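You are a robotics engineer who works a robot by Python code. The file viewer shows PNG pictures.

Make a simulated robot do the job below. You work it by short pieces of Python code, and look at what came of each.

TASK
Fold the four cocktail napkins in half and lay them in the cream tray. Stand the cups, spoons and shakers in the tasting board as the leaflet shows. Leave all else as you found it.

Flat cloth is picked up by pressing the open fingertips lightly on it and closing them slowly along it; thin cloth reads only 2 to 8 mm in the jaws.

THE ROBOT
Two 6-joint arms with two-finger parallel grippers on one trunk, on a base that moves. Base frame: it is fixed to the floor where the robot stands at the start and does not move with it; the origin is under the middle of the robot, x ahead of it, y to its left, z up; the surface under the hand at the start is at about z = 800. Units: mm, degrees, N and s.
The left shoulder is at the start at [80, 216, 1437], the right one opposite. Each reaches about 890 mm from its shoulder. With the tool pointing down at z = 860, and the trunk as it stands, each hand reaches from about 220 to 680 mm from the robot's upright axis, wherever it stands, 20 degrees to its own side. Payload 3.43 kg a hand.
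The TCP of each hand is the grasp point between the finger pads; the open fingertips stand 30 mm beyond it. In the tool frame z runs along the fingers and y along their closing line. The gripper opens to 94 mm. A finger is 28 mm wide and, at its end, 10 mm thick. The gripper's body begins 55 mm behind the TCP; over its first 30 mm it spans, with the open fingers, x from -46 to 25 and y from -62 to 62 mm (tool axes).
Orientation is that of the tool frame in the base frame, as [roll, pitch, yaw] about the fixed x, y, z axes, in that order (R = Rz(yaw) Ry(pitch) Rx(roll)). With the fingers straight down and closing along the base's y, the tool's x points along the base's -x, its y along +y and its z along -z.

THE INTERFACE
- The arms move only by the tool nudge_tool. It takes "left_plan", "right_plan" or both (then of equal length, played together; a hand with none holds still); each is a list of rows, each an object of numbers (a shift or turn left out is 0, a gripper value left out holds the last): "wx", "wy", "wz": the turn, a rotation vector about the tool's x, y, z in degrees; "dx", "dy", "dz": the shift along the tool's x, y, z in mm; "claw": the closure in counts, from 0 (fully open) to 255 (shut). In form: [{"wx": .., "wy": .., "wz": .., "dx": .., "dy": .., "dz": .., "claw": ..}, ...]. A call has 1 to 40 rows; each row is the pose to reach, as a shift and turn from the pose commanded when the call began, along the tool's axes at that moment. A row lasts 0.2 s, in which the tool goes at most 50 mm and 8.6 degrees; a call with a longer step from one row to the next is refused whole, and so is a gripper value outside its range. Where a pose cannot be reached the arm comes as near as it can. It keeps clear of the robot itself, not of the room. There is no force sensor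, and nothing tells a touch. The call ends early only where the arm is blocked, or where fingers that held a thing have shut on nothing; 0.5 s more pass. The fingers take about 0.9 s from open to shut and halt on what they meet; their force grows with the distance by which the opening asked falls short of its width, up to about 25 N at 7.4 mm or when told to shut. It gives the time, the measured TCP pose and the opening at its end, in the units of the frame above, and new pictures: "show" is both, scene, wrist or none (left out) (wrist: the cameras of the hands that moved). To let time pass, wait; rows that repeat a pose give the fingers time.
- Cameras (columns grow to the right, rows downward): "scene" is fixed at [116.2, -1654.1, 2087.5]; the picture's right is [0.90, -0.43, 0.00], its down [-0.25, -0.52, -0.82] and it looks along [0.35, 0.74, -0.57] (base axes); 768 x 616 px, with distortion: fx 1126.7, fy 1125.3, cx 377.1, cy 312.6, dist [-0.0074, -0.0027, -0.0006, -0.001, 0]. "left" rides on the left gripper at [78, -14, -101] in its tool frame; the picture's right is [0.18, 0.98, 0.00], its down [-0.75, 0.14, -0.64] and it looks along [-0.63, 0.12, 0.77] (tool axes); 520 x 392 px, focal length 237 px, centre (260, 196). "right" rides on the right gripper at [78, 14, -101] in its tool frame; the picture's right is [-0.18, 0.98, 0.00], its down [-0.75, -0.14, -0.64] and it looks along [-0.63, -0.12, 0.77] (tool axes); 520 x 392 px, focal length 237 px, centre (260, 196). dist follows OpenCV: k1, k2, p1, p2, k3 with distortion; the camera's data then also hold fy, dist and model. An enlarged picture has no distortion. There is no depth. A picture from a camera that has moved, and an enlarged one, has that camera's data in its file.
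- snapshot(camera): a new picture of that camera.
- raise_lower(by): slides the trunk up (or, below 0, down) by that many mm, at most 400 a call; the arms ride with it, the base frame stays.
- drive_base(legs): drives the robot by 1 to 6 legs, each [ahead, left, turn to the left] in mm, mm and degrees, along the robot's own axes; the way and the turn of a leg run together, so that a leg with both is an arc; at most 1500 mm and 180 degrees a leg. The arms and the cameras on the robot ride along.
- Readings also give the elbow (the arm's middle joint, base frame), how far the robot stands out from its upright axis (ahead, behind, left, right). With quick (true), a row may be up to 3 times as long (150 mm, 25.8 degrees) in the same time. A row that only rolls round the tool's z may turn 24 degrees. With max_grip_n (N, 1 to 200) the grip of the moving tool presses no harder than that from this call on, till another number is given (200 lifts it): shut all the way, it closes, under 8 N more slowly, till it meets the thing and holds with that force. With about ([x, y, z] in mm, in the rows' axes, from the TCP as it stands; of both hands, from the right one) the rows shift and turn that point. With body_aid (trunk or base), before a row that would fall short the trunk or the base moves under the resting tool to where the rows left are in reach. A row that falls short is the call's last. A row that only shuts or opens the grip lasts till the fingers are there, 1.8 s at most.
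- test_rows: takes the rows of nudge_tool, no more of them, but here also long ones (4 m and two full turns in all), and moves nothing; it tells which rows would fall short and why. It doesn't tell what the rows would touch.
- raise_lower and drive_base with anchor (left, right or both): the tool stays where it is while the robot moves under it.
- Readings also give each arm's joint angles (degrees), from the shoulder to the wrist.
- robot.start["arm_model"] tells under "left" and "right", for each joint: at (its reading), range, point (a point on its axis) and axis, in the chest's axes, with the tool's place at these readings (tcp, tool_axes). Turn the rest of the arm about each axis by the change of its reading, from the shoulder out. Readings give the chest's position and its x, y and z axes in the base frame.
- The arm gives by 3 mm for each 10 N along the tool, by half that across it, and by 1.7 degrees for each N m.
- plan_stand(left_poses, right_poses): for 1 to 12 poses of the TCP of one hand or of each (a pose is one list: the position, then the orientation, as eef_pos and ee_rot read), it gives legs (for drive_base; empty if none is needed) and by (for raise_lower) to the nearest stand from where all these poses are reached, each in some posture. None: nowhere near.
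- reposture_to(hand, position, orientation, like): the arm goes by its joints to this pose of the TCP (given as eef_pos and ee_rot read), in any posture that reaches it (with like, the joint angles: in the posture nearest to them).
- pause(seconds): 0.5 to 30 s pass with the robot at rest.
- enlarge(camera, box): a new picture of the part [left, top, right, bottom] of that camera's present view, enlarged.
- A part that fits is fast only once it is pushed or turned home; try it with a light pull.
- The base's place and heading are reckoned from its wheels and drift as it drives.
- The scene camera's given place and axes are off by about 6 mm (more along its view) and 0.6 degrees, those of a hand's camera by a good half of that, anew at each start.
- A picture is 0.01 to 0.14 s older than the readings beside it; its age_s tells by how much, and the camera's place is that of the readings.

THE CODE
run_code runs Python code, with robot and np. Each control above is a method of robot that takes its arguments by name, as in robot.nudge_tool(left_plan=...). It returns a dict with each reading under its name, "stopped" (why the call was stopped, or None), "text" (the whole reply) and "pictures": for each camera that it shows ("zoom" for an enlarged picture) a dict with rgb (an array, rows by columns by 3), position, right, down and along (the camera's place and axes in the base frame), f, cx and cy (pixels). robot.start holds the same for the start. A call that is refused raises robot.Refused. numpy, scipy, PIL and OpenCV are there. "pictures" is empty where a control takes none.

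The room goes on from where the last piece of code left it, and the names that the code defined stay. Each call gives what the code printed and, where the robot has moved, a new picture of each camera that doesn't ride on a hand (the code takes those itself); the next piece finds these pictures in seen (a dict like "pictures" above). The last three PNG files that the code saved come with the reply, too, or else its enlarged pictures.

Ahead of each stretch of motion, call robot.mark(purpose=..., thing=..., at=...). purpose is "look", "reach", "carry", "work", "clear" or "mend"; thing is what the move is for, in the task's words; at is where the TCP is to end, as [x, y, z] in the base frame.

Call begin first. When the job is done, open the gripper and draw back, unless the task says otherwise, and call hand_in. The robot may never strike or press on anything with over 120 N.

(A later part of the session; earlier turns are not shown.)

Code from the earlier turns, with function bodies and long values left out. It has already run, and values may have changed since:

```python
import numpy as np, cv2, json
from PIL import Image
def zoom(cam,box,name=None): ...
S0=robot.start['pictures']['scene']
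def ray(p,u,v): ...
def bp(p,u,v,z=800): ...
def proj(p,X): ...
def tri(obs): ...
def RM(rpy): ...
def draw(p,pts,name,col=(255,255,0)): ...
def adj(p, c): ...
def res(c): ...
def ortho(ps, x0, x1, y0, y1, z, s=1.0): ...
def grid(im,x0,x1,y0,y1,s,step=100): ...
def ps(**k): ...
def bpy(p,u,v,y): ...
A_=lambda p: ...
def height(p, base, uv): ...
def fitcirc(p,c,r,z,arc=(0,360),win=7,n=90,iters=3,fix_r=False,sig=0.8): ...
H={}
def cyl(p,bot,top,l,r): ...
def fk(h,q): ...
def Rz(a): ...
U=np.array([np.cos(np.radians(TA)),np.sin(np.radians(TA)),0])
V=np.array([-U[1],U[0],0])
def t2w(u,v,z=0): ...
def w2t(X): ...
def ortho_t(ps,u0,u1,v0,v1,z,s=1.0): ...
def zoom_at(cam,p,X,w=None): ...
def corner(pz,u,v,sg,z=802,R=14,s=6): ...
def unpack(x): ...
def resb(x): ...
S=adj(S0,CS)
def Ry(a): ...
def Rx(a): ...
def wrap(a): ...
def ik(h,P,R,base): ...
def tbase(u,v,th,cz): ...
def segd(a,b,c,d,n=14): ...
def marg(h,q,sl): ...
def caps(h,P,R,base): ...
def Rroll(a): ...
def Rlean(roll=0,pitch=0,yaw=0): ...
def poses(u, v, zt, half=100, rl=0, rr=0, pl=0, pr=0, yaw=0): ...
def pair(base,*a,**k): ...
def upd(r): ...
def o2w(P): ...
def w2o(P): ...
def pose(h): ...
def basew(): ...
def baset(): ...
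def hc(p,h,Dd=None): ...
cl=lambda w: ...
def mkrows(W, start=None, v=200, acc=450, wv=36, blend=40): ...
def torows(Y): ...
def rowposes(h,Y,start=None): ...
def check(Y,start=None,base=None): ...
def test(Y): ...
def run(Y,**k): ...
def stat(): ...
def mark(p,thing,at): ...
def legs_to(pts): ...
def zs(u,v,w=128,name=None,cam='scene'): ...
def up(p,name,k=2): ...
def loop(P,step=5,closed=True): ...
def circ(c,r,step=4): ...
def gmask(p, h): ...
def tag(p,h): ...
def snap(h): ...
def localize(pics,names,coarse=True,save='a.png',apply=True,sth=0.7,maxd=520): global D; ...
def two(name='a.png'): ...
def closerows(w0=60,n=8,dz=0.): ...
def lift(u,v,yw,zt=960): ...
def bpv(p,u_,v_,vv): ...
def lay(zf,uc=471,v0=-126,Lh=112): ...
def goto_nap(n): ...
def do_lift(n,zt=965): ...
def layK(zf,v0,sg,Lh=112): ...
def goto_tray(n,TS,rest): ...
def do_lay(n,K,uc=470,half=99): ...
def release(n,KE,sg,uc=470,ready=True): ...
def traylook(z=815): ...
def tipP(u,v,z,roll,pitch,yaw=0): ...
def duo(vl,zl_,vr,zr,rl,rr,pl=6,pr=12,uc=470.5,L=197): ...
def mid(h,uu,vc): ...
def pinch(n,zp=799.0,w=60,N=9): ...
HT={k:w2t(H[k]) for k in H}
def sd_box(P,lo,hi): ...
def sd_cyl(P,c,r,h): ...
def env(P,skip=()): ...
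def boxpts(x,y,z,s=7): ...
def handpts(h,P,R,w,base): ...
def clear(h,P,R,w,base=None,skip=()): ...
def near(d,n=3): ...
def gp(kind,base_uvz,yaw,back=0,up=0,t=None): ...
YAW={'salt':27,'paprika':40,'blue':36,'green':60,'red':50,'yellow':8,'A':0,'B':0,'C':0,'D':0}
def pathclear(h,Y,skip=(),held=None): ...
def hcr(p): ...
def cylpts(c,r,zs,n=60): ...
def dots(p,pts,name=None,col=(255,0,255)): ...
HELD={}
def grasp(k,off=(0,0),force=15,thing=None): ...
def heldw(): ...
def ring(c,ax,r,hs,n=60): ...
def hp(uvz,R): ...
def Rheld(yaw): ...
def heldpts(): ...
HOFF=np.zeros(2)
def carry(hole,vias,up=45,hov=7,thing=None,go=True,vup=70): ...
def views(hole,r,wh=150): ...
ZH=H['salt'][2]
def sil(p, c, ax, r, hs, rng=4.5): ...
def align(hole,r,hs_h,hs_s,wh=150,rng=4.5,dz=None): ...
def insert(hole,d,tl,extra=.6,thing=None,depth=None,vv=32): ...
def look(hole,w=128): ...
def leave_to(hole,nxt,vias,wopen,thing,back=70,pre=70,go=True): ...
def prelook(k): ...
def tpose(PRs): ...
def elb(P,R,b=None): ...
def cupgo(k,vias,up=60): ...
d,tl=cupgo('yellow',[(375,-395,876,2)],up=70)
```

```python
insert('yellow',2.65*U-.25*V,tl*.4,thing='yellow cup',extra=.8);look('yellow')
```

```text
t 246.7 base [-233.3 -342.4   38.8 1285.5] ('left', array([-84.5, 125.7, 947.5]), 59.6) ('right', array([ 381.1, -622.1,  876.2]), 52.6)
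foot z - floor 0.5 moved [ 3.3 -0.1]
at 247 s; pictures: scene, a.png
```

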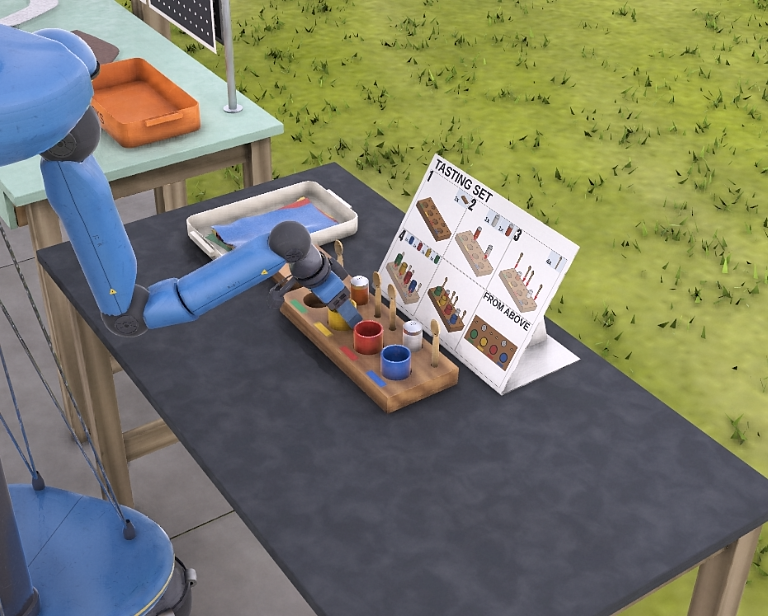

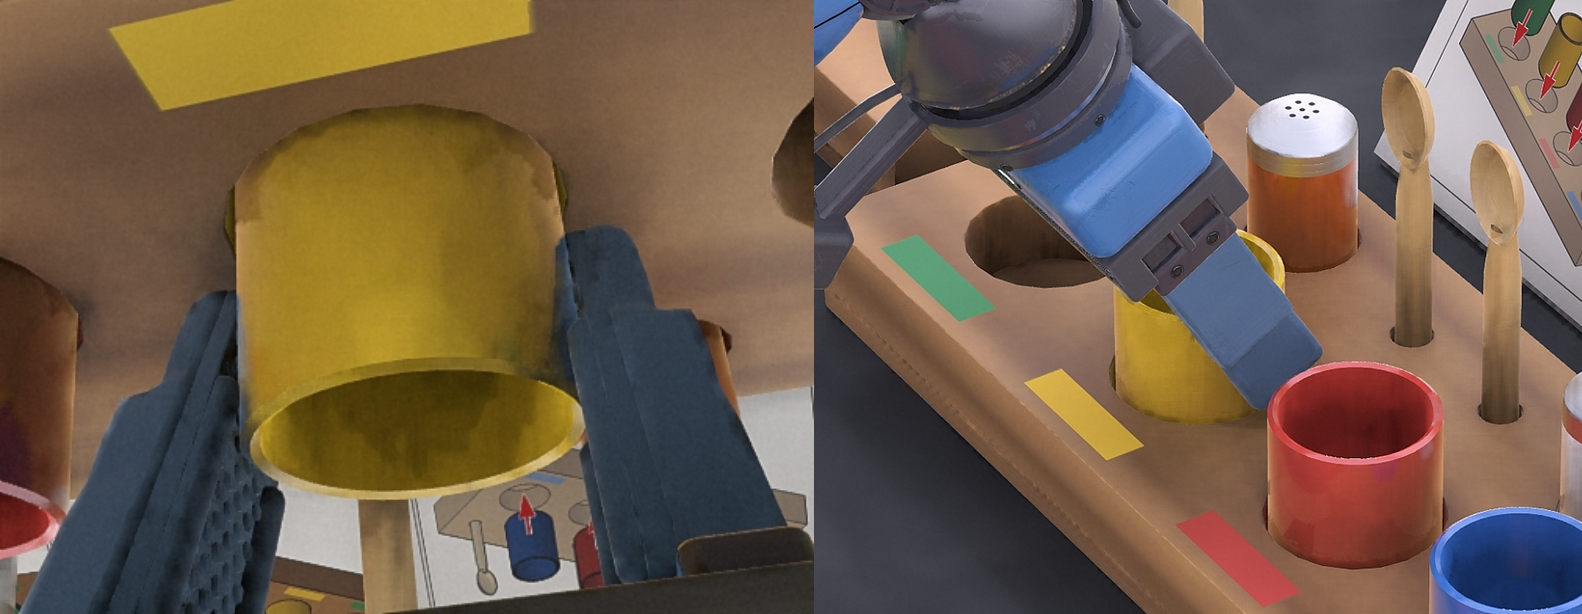

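```python
YAW['green']=52
leave_to('yellow','green',[(342,-470,930,8,30),(220,-245,925,33,31)],68,('yellow cup','green cup'),back=56,pre=58)
if not HELD: off=prelook('green');zs(370,325,128,'b.png')
```

```text
rows 18 margin {'right': 3.8} arm gap 194.0
right [('yellow', 6.5), ('board', 14.4), ('red', 15.3), ('green', 21.5), ('paprika', 31.8)]
every row is in reach
t 251.5 base [-233.2 -342.6   38.8 1285.4] ('left', array([-84.3, 125.5, 947.5]), 59.6) ('right', array([  69.6, -111.8,  914.2]), 72.6)
green dia 54.1 off -0.5 0.5 tilt 0.4
at 251 s; pictures: scene, a.png, b.png
```

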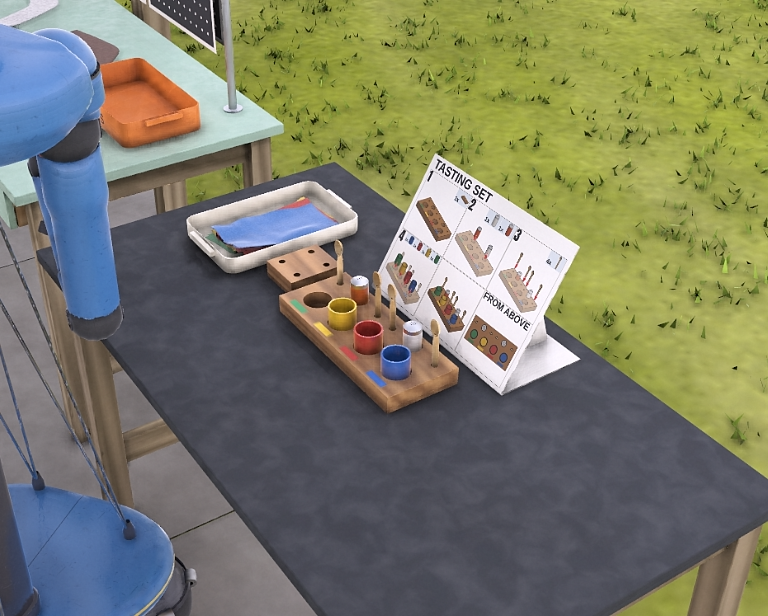

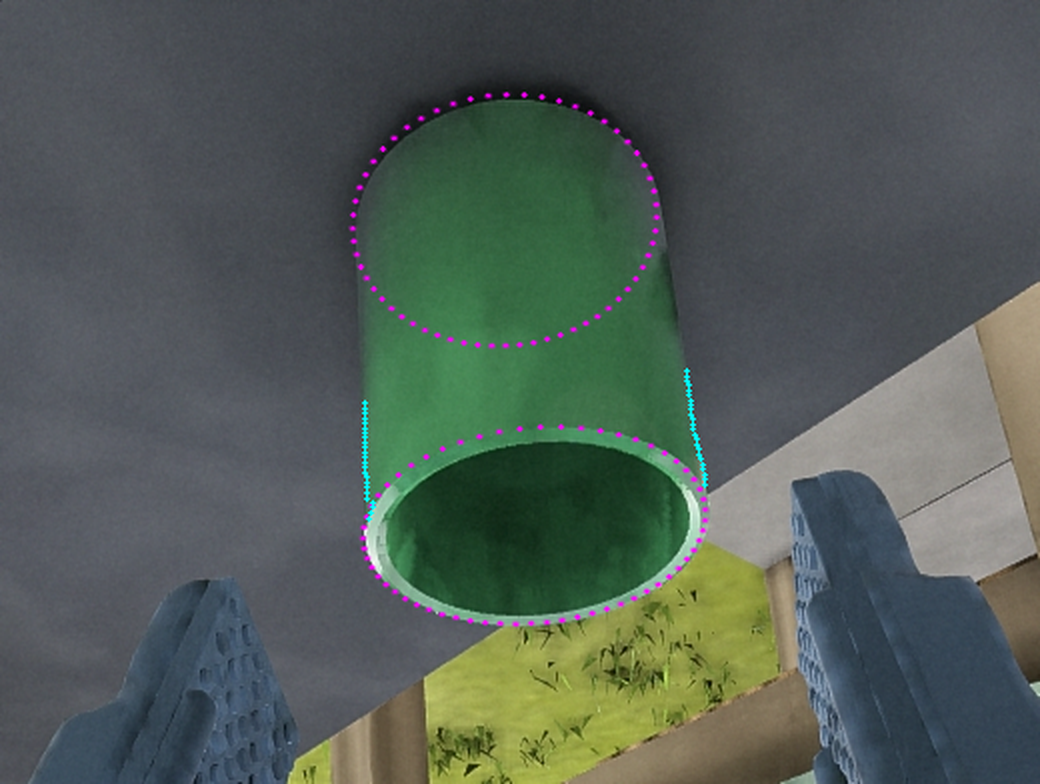

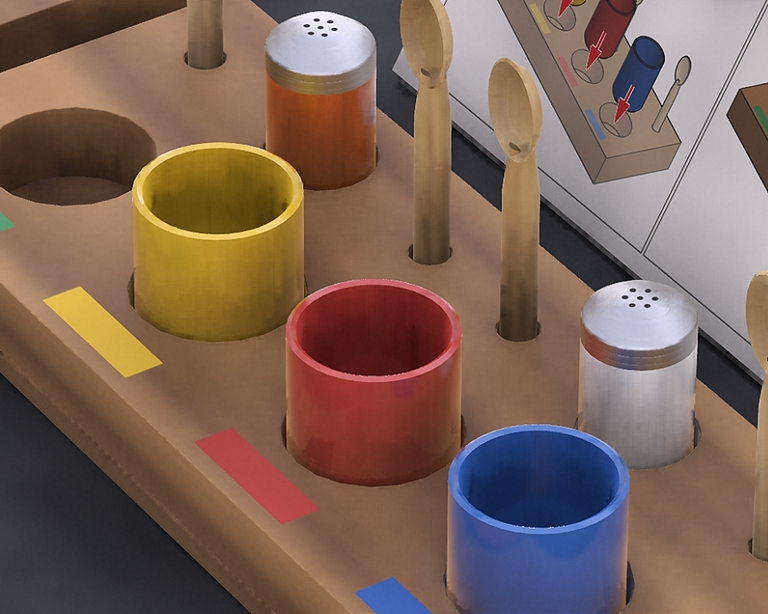

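```python
HOFF[:]=[1.8,.6]
d,tl=cupgo('green',[(245,-255,868,30),(350,-420,873,9)],up=55)
```

```text
right [('green', 9.1), ('table', 32.9), ('tray', 160.6), ('mint', 275.9), ('board', 316.9)]
t 254.8 base [-233.3 -342.6   38.8 1285.4] ('left', array([-84.4, 125.5, 947.5]), 59.6) ('right', array([ 85.6, -91.2, 864.8]), 53.4)
{'k': 'green', 'b': array([26.6, -0. , 60.1]), 'ax': array([-0.5,  0. , -0.9])}
rows 19 margin {'right': 4.8} arm gap 189.8
right [('held-board', 8.0), ('held-table', 8.8), ('yellow', 27.0), ('paprika', 29.7), ('held-tray', 34.0)]
every row is in reach
right [('held-board', 8.0), ('held-table', 8.8), ('yellow', 27.0), ('paprika', 29.7), ('held-tray', 34.0)]
every row is in reach
rows 19 margin {'right': 4.8} arm gap 189.8
right [('held-board', 8.0), ('held-table', 8.8), ('yellow', 27.0), ('paprika', 29.7), ('held-tray', 34.0)]
every row is in reach
t 259.0 base [-232.9 -342.7   38.8 1285.4] ('left', array([-84.2, 125.4, 947.5]), 59.6) ('right', array([ 381.3, -531.3,  910.2]), 53.4)
 hole at [-1.1  0.1] fit 0.11 dia 55.04 axis off -0.77 tilt -0.2 miss -0.65
 hole at [-0.1  0.2] fit 0.13 dia 54.07 axis off 1.28 tilt -0.0 miss 1.03
shift (u,v) -1.46 -0.46 lean deg (u,v) 0.0 -0.0 foot over board 8.0
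at 259 s; pictures: scene, a.png
```

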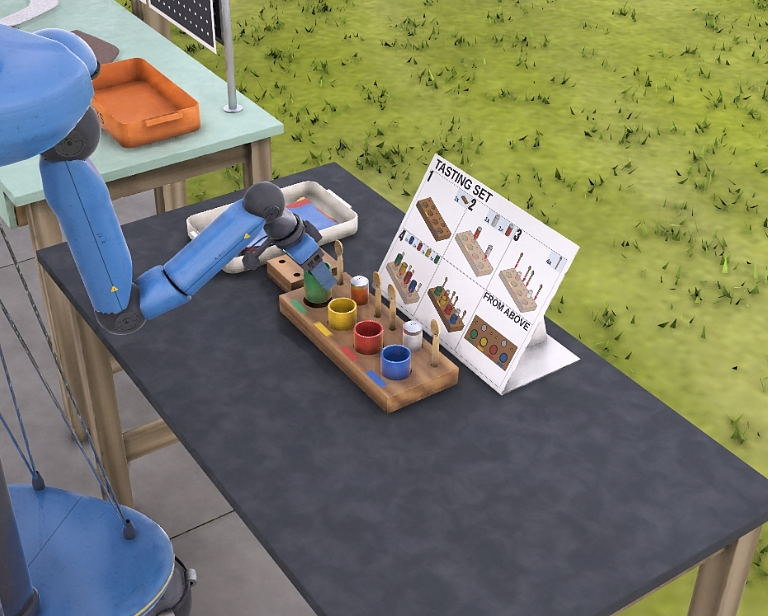

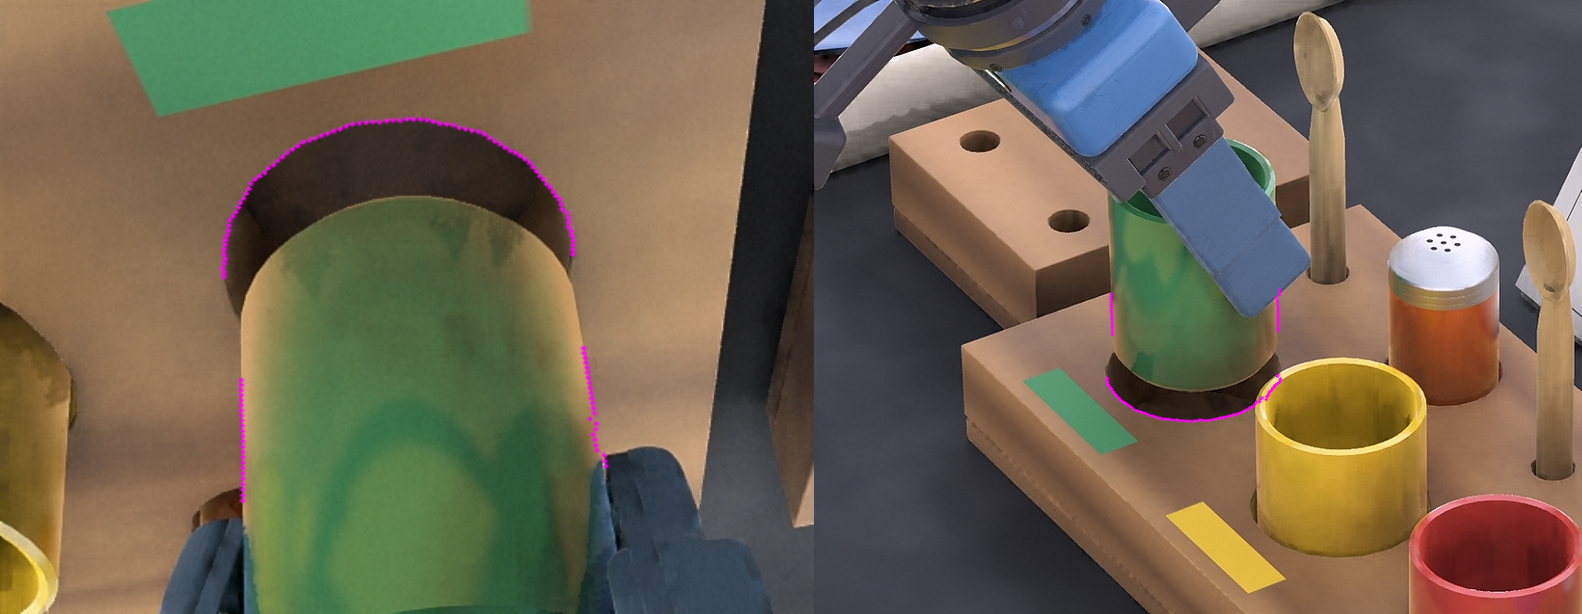

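```python
insert('green',-1.4*U-.6*V,tl,thing='green cup',extra=.8);look('green')
```

```text
t 261.0 base [-233.4 -342.6   38.8 1285.5] ('left', array([-84.4, 125.5, 947.6]), 59.6) ('right', array([ 379.7, -531.6,  874.7]), 53.4)
foot z - floor 0.3 moved [-1.5 -0.3]
at 261 s; pictures: scene, a.png
```

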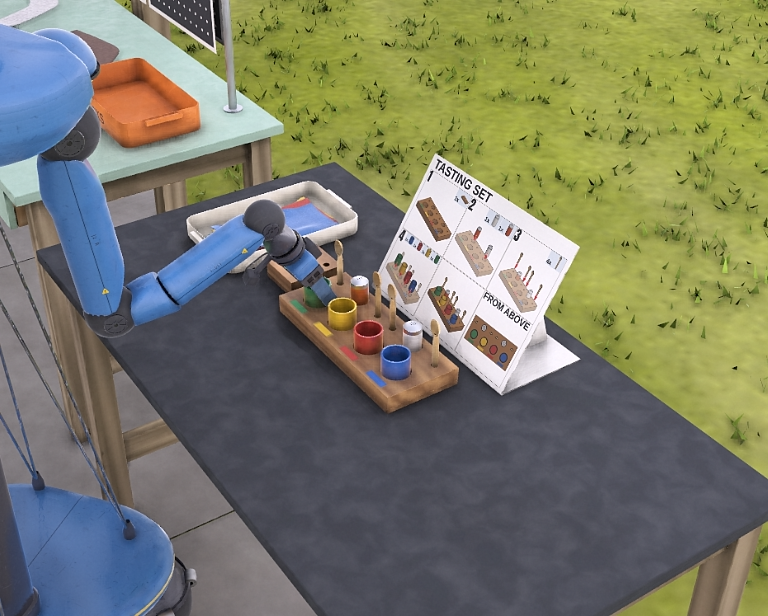

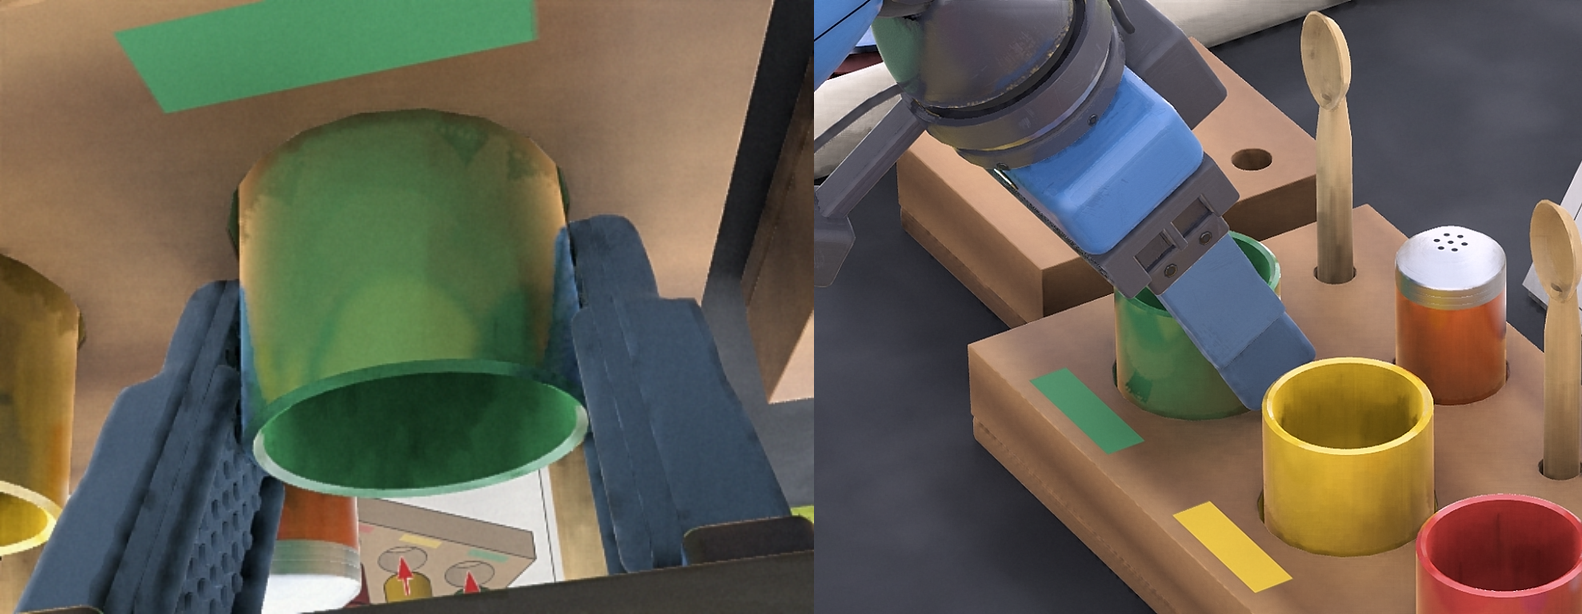

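```python
leave_to('green',None,[(300,-380,955,6,34,94),(200,-215,960,8,36,94)],68,('green cup','green cup'),back=60)
if not HELD:
    zs(368,325,210,'a.png');zs(272,225,180,'b.png');z=zoom('right',[130,20,390,215]);Image.fromarray(z['rgb']).resize((1040,784),Image.LANCZOS).save('c.png')
```

```text
rows 13 margin {'right': 1.5} arm gap 274.2
right [('green', 6.1), ('board', 12.6), ('yellow', 15.0), ('paprika', 32.7), ('stand', 36.9)]
every row is in reach
t 264.9 base [-233.2 -342.7   38.8 1285.4] ('left', array([-84.5, 125.4, 947.5]), 59.6) ('right', array([ 201.1, -214.7,  959.1]), 93.3)
at 265 s; pictures: scene, a.png, b.png, c.png
```

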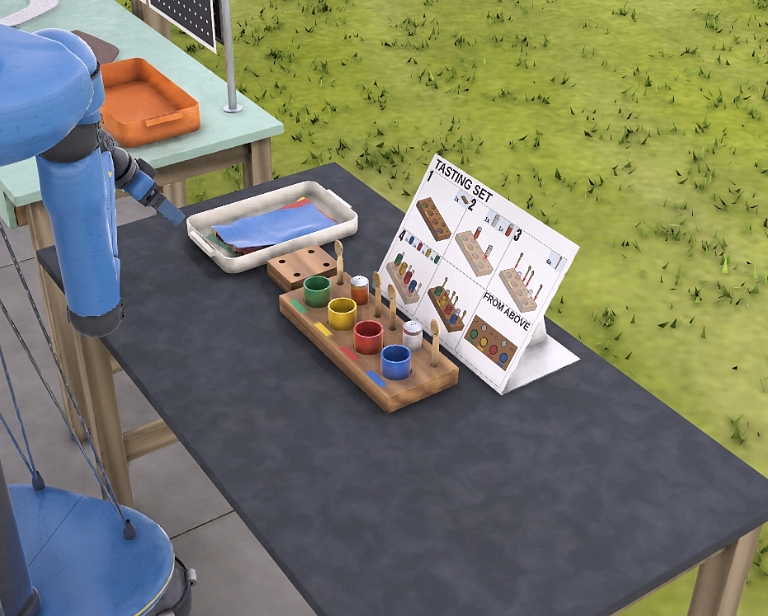

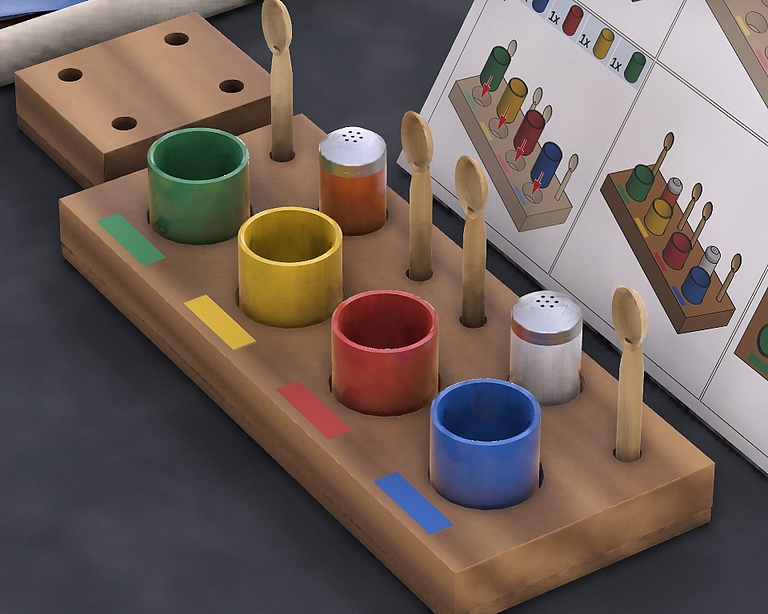

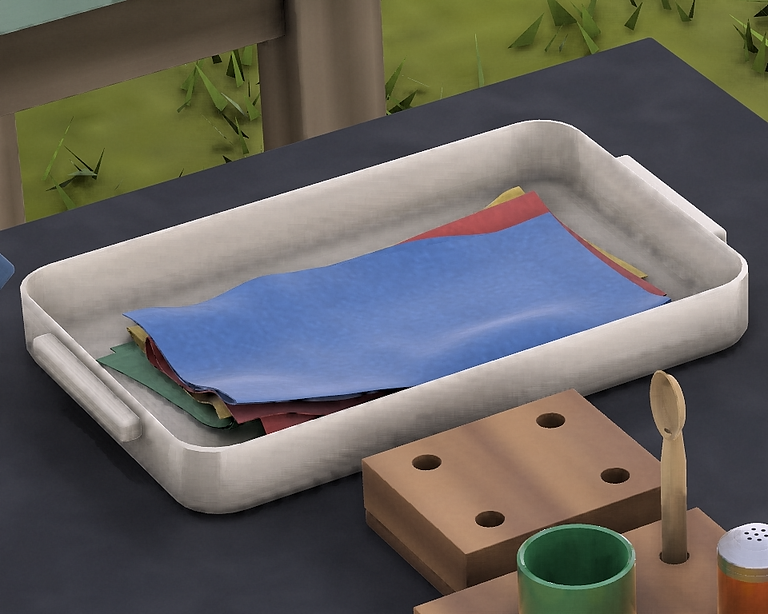

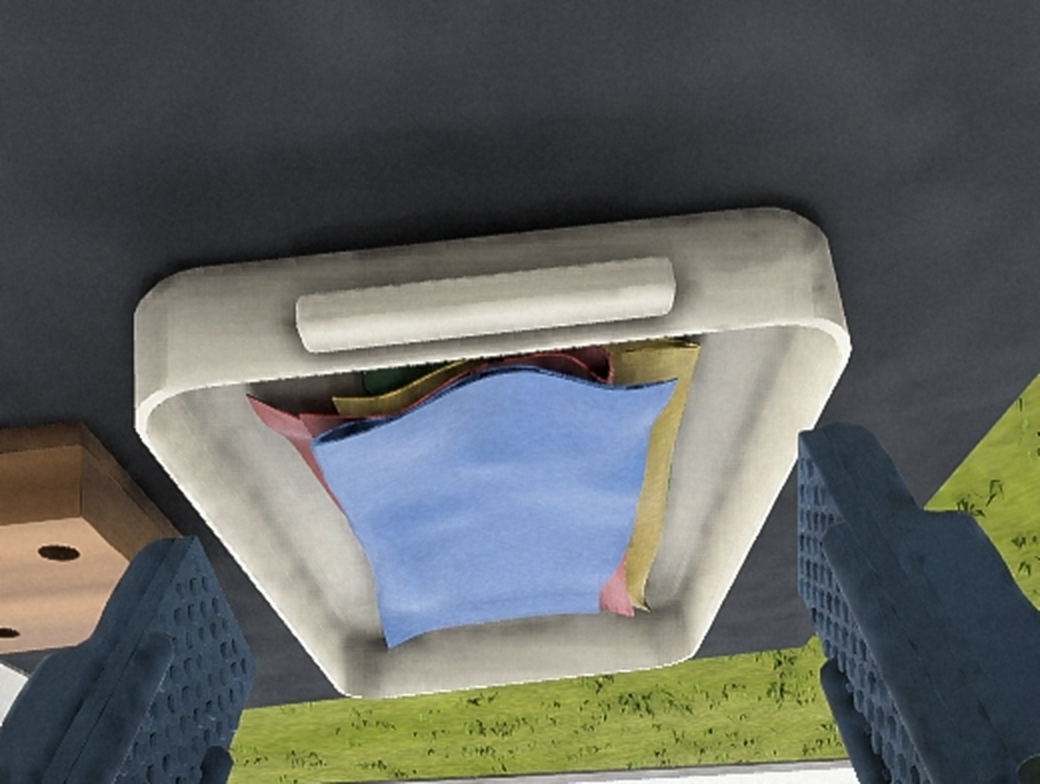

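```python
for k in('green','yellow','red','blue'):
    z=A_(zs(*proj(S,H[k]+[0,0,30]),128));zz=ZH+36.3
    c,r,e,_=fitcirc(z,H[k],27.0,zz,win=4,arc=(0,360));print(k,'rim centre off',np.round(w2t(c)[:2]-HT[k][:2],1),round(2*r,1))
z=A_(zs(368,325,210))
for k,q in[('s1',(274,-1)),('s2',(413,111)),('s3',(468,155)),('s4',(623,286)),('paprika',(351,133)),('salt',(546,299))]: print(k,'top over board',round(height(z,H[k],q)-ZH,1))
now=robot.snapshot(camera='scene')['pictures']['scene']['rgb']
Image.fromarray(np.hstack([S0['rgb'],now])).save('a.png')
z=zoom('right',[225,85,312,150]);Image.fromarray(z['rgb']).resize((1040,784),Image.LANCZOS).save('b.png')
```

```text
green rim centre off [1.  1.2] 51.0
yellow rim centre off [0.6 1. ] 51.1
red rim centre off [0.6 1.4] 51.2
blue rim centre off [1.1 1.2] 51.1
s1 top over board 100.2
s2 top over board 102.0
s3 top over board 102.7
s4 top over board 101.8
paprika top over board 52.8
salt top over board 52.4
at 265 s; pictures: a.png, b.png
```

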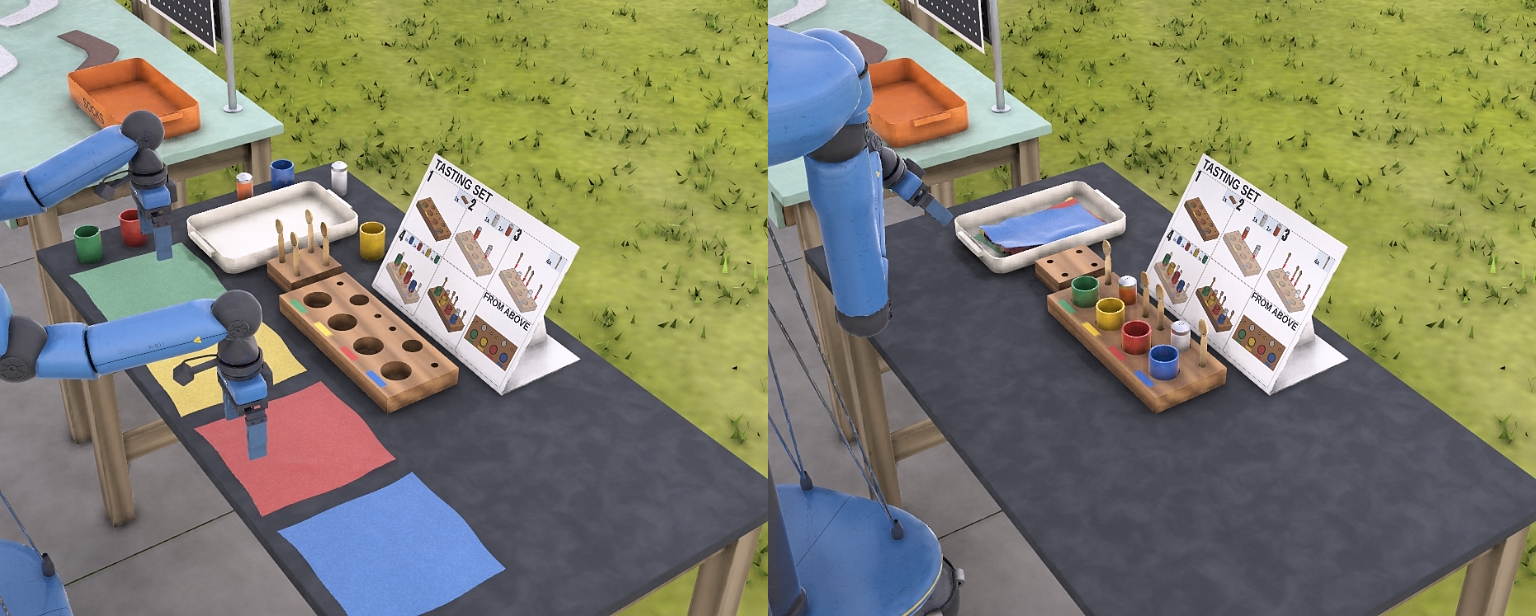

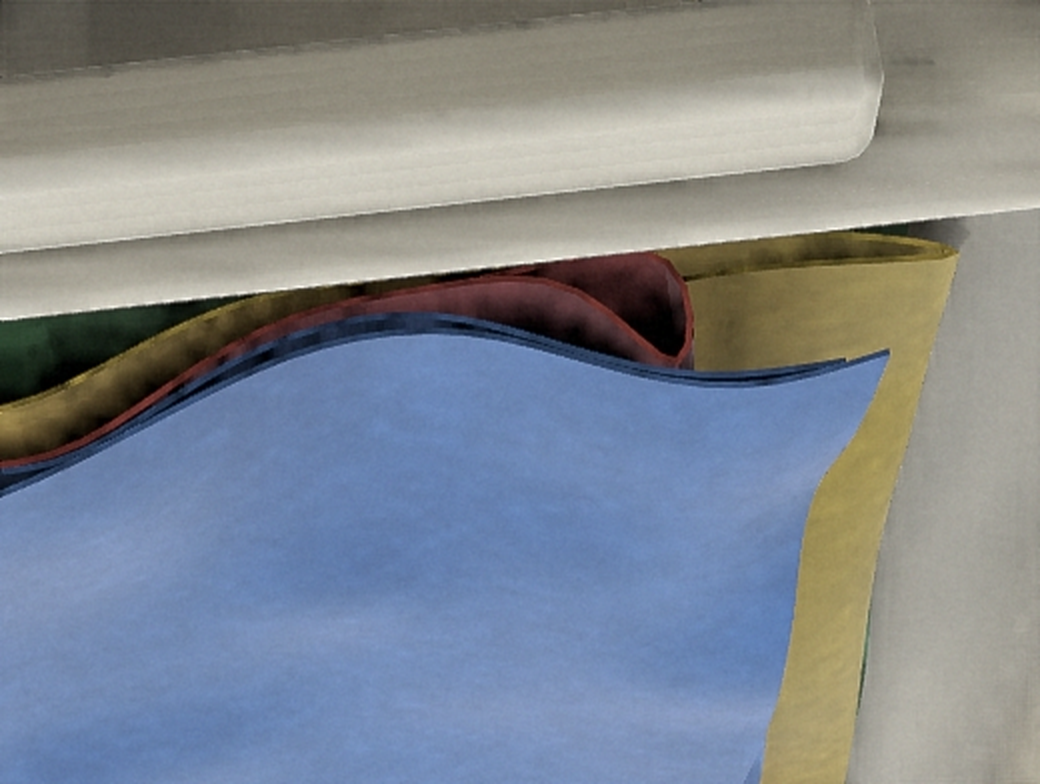

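Request:
hand_in()

```text
Handed in.
```

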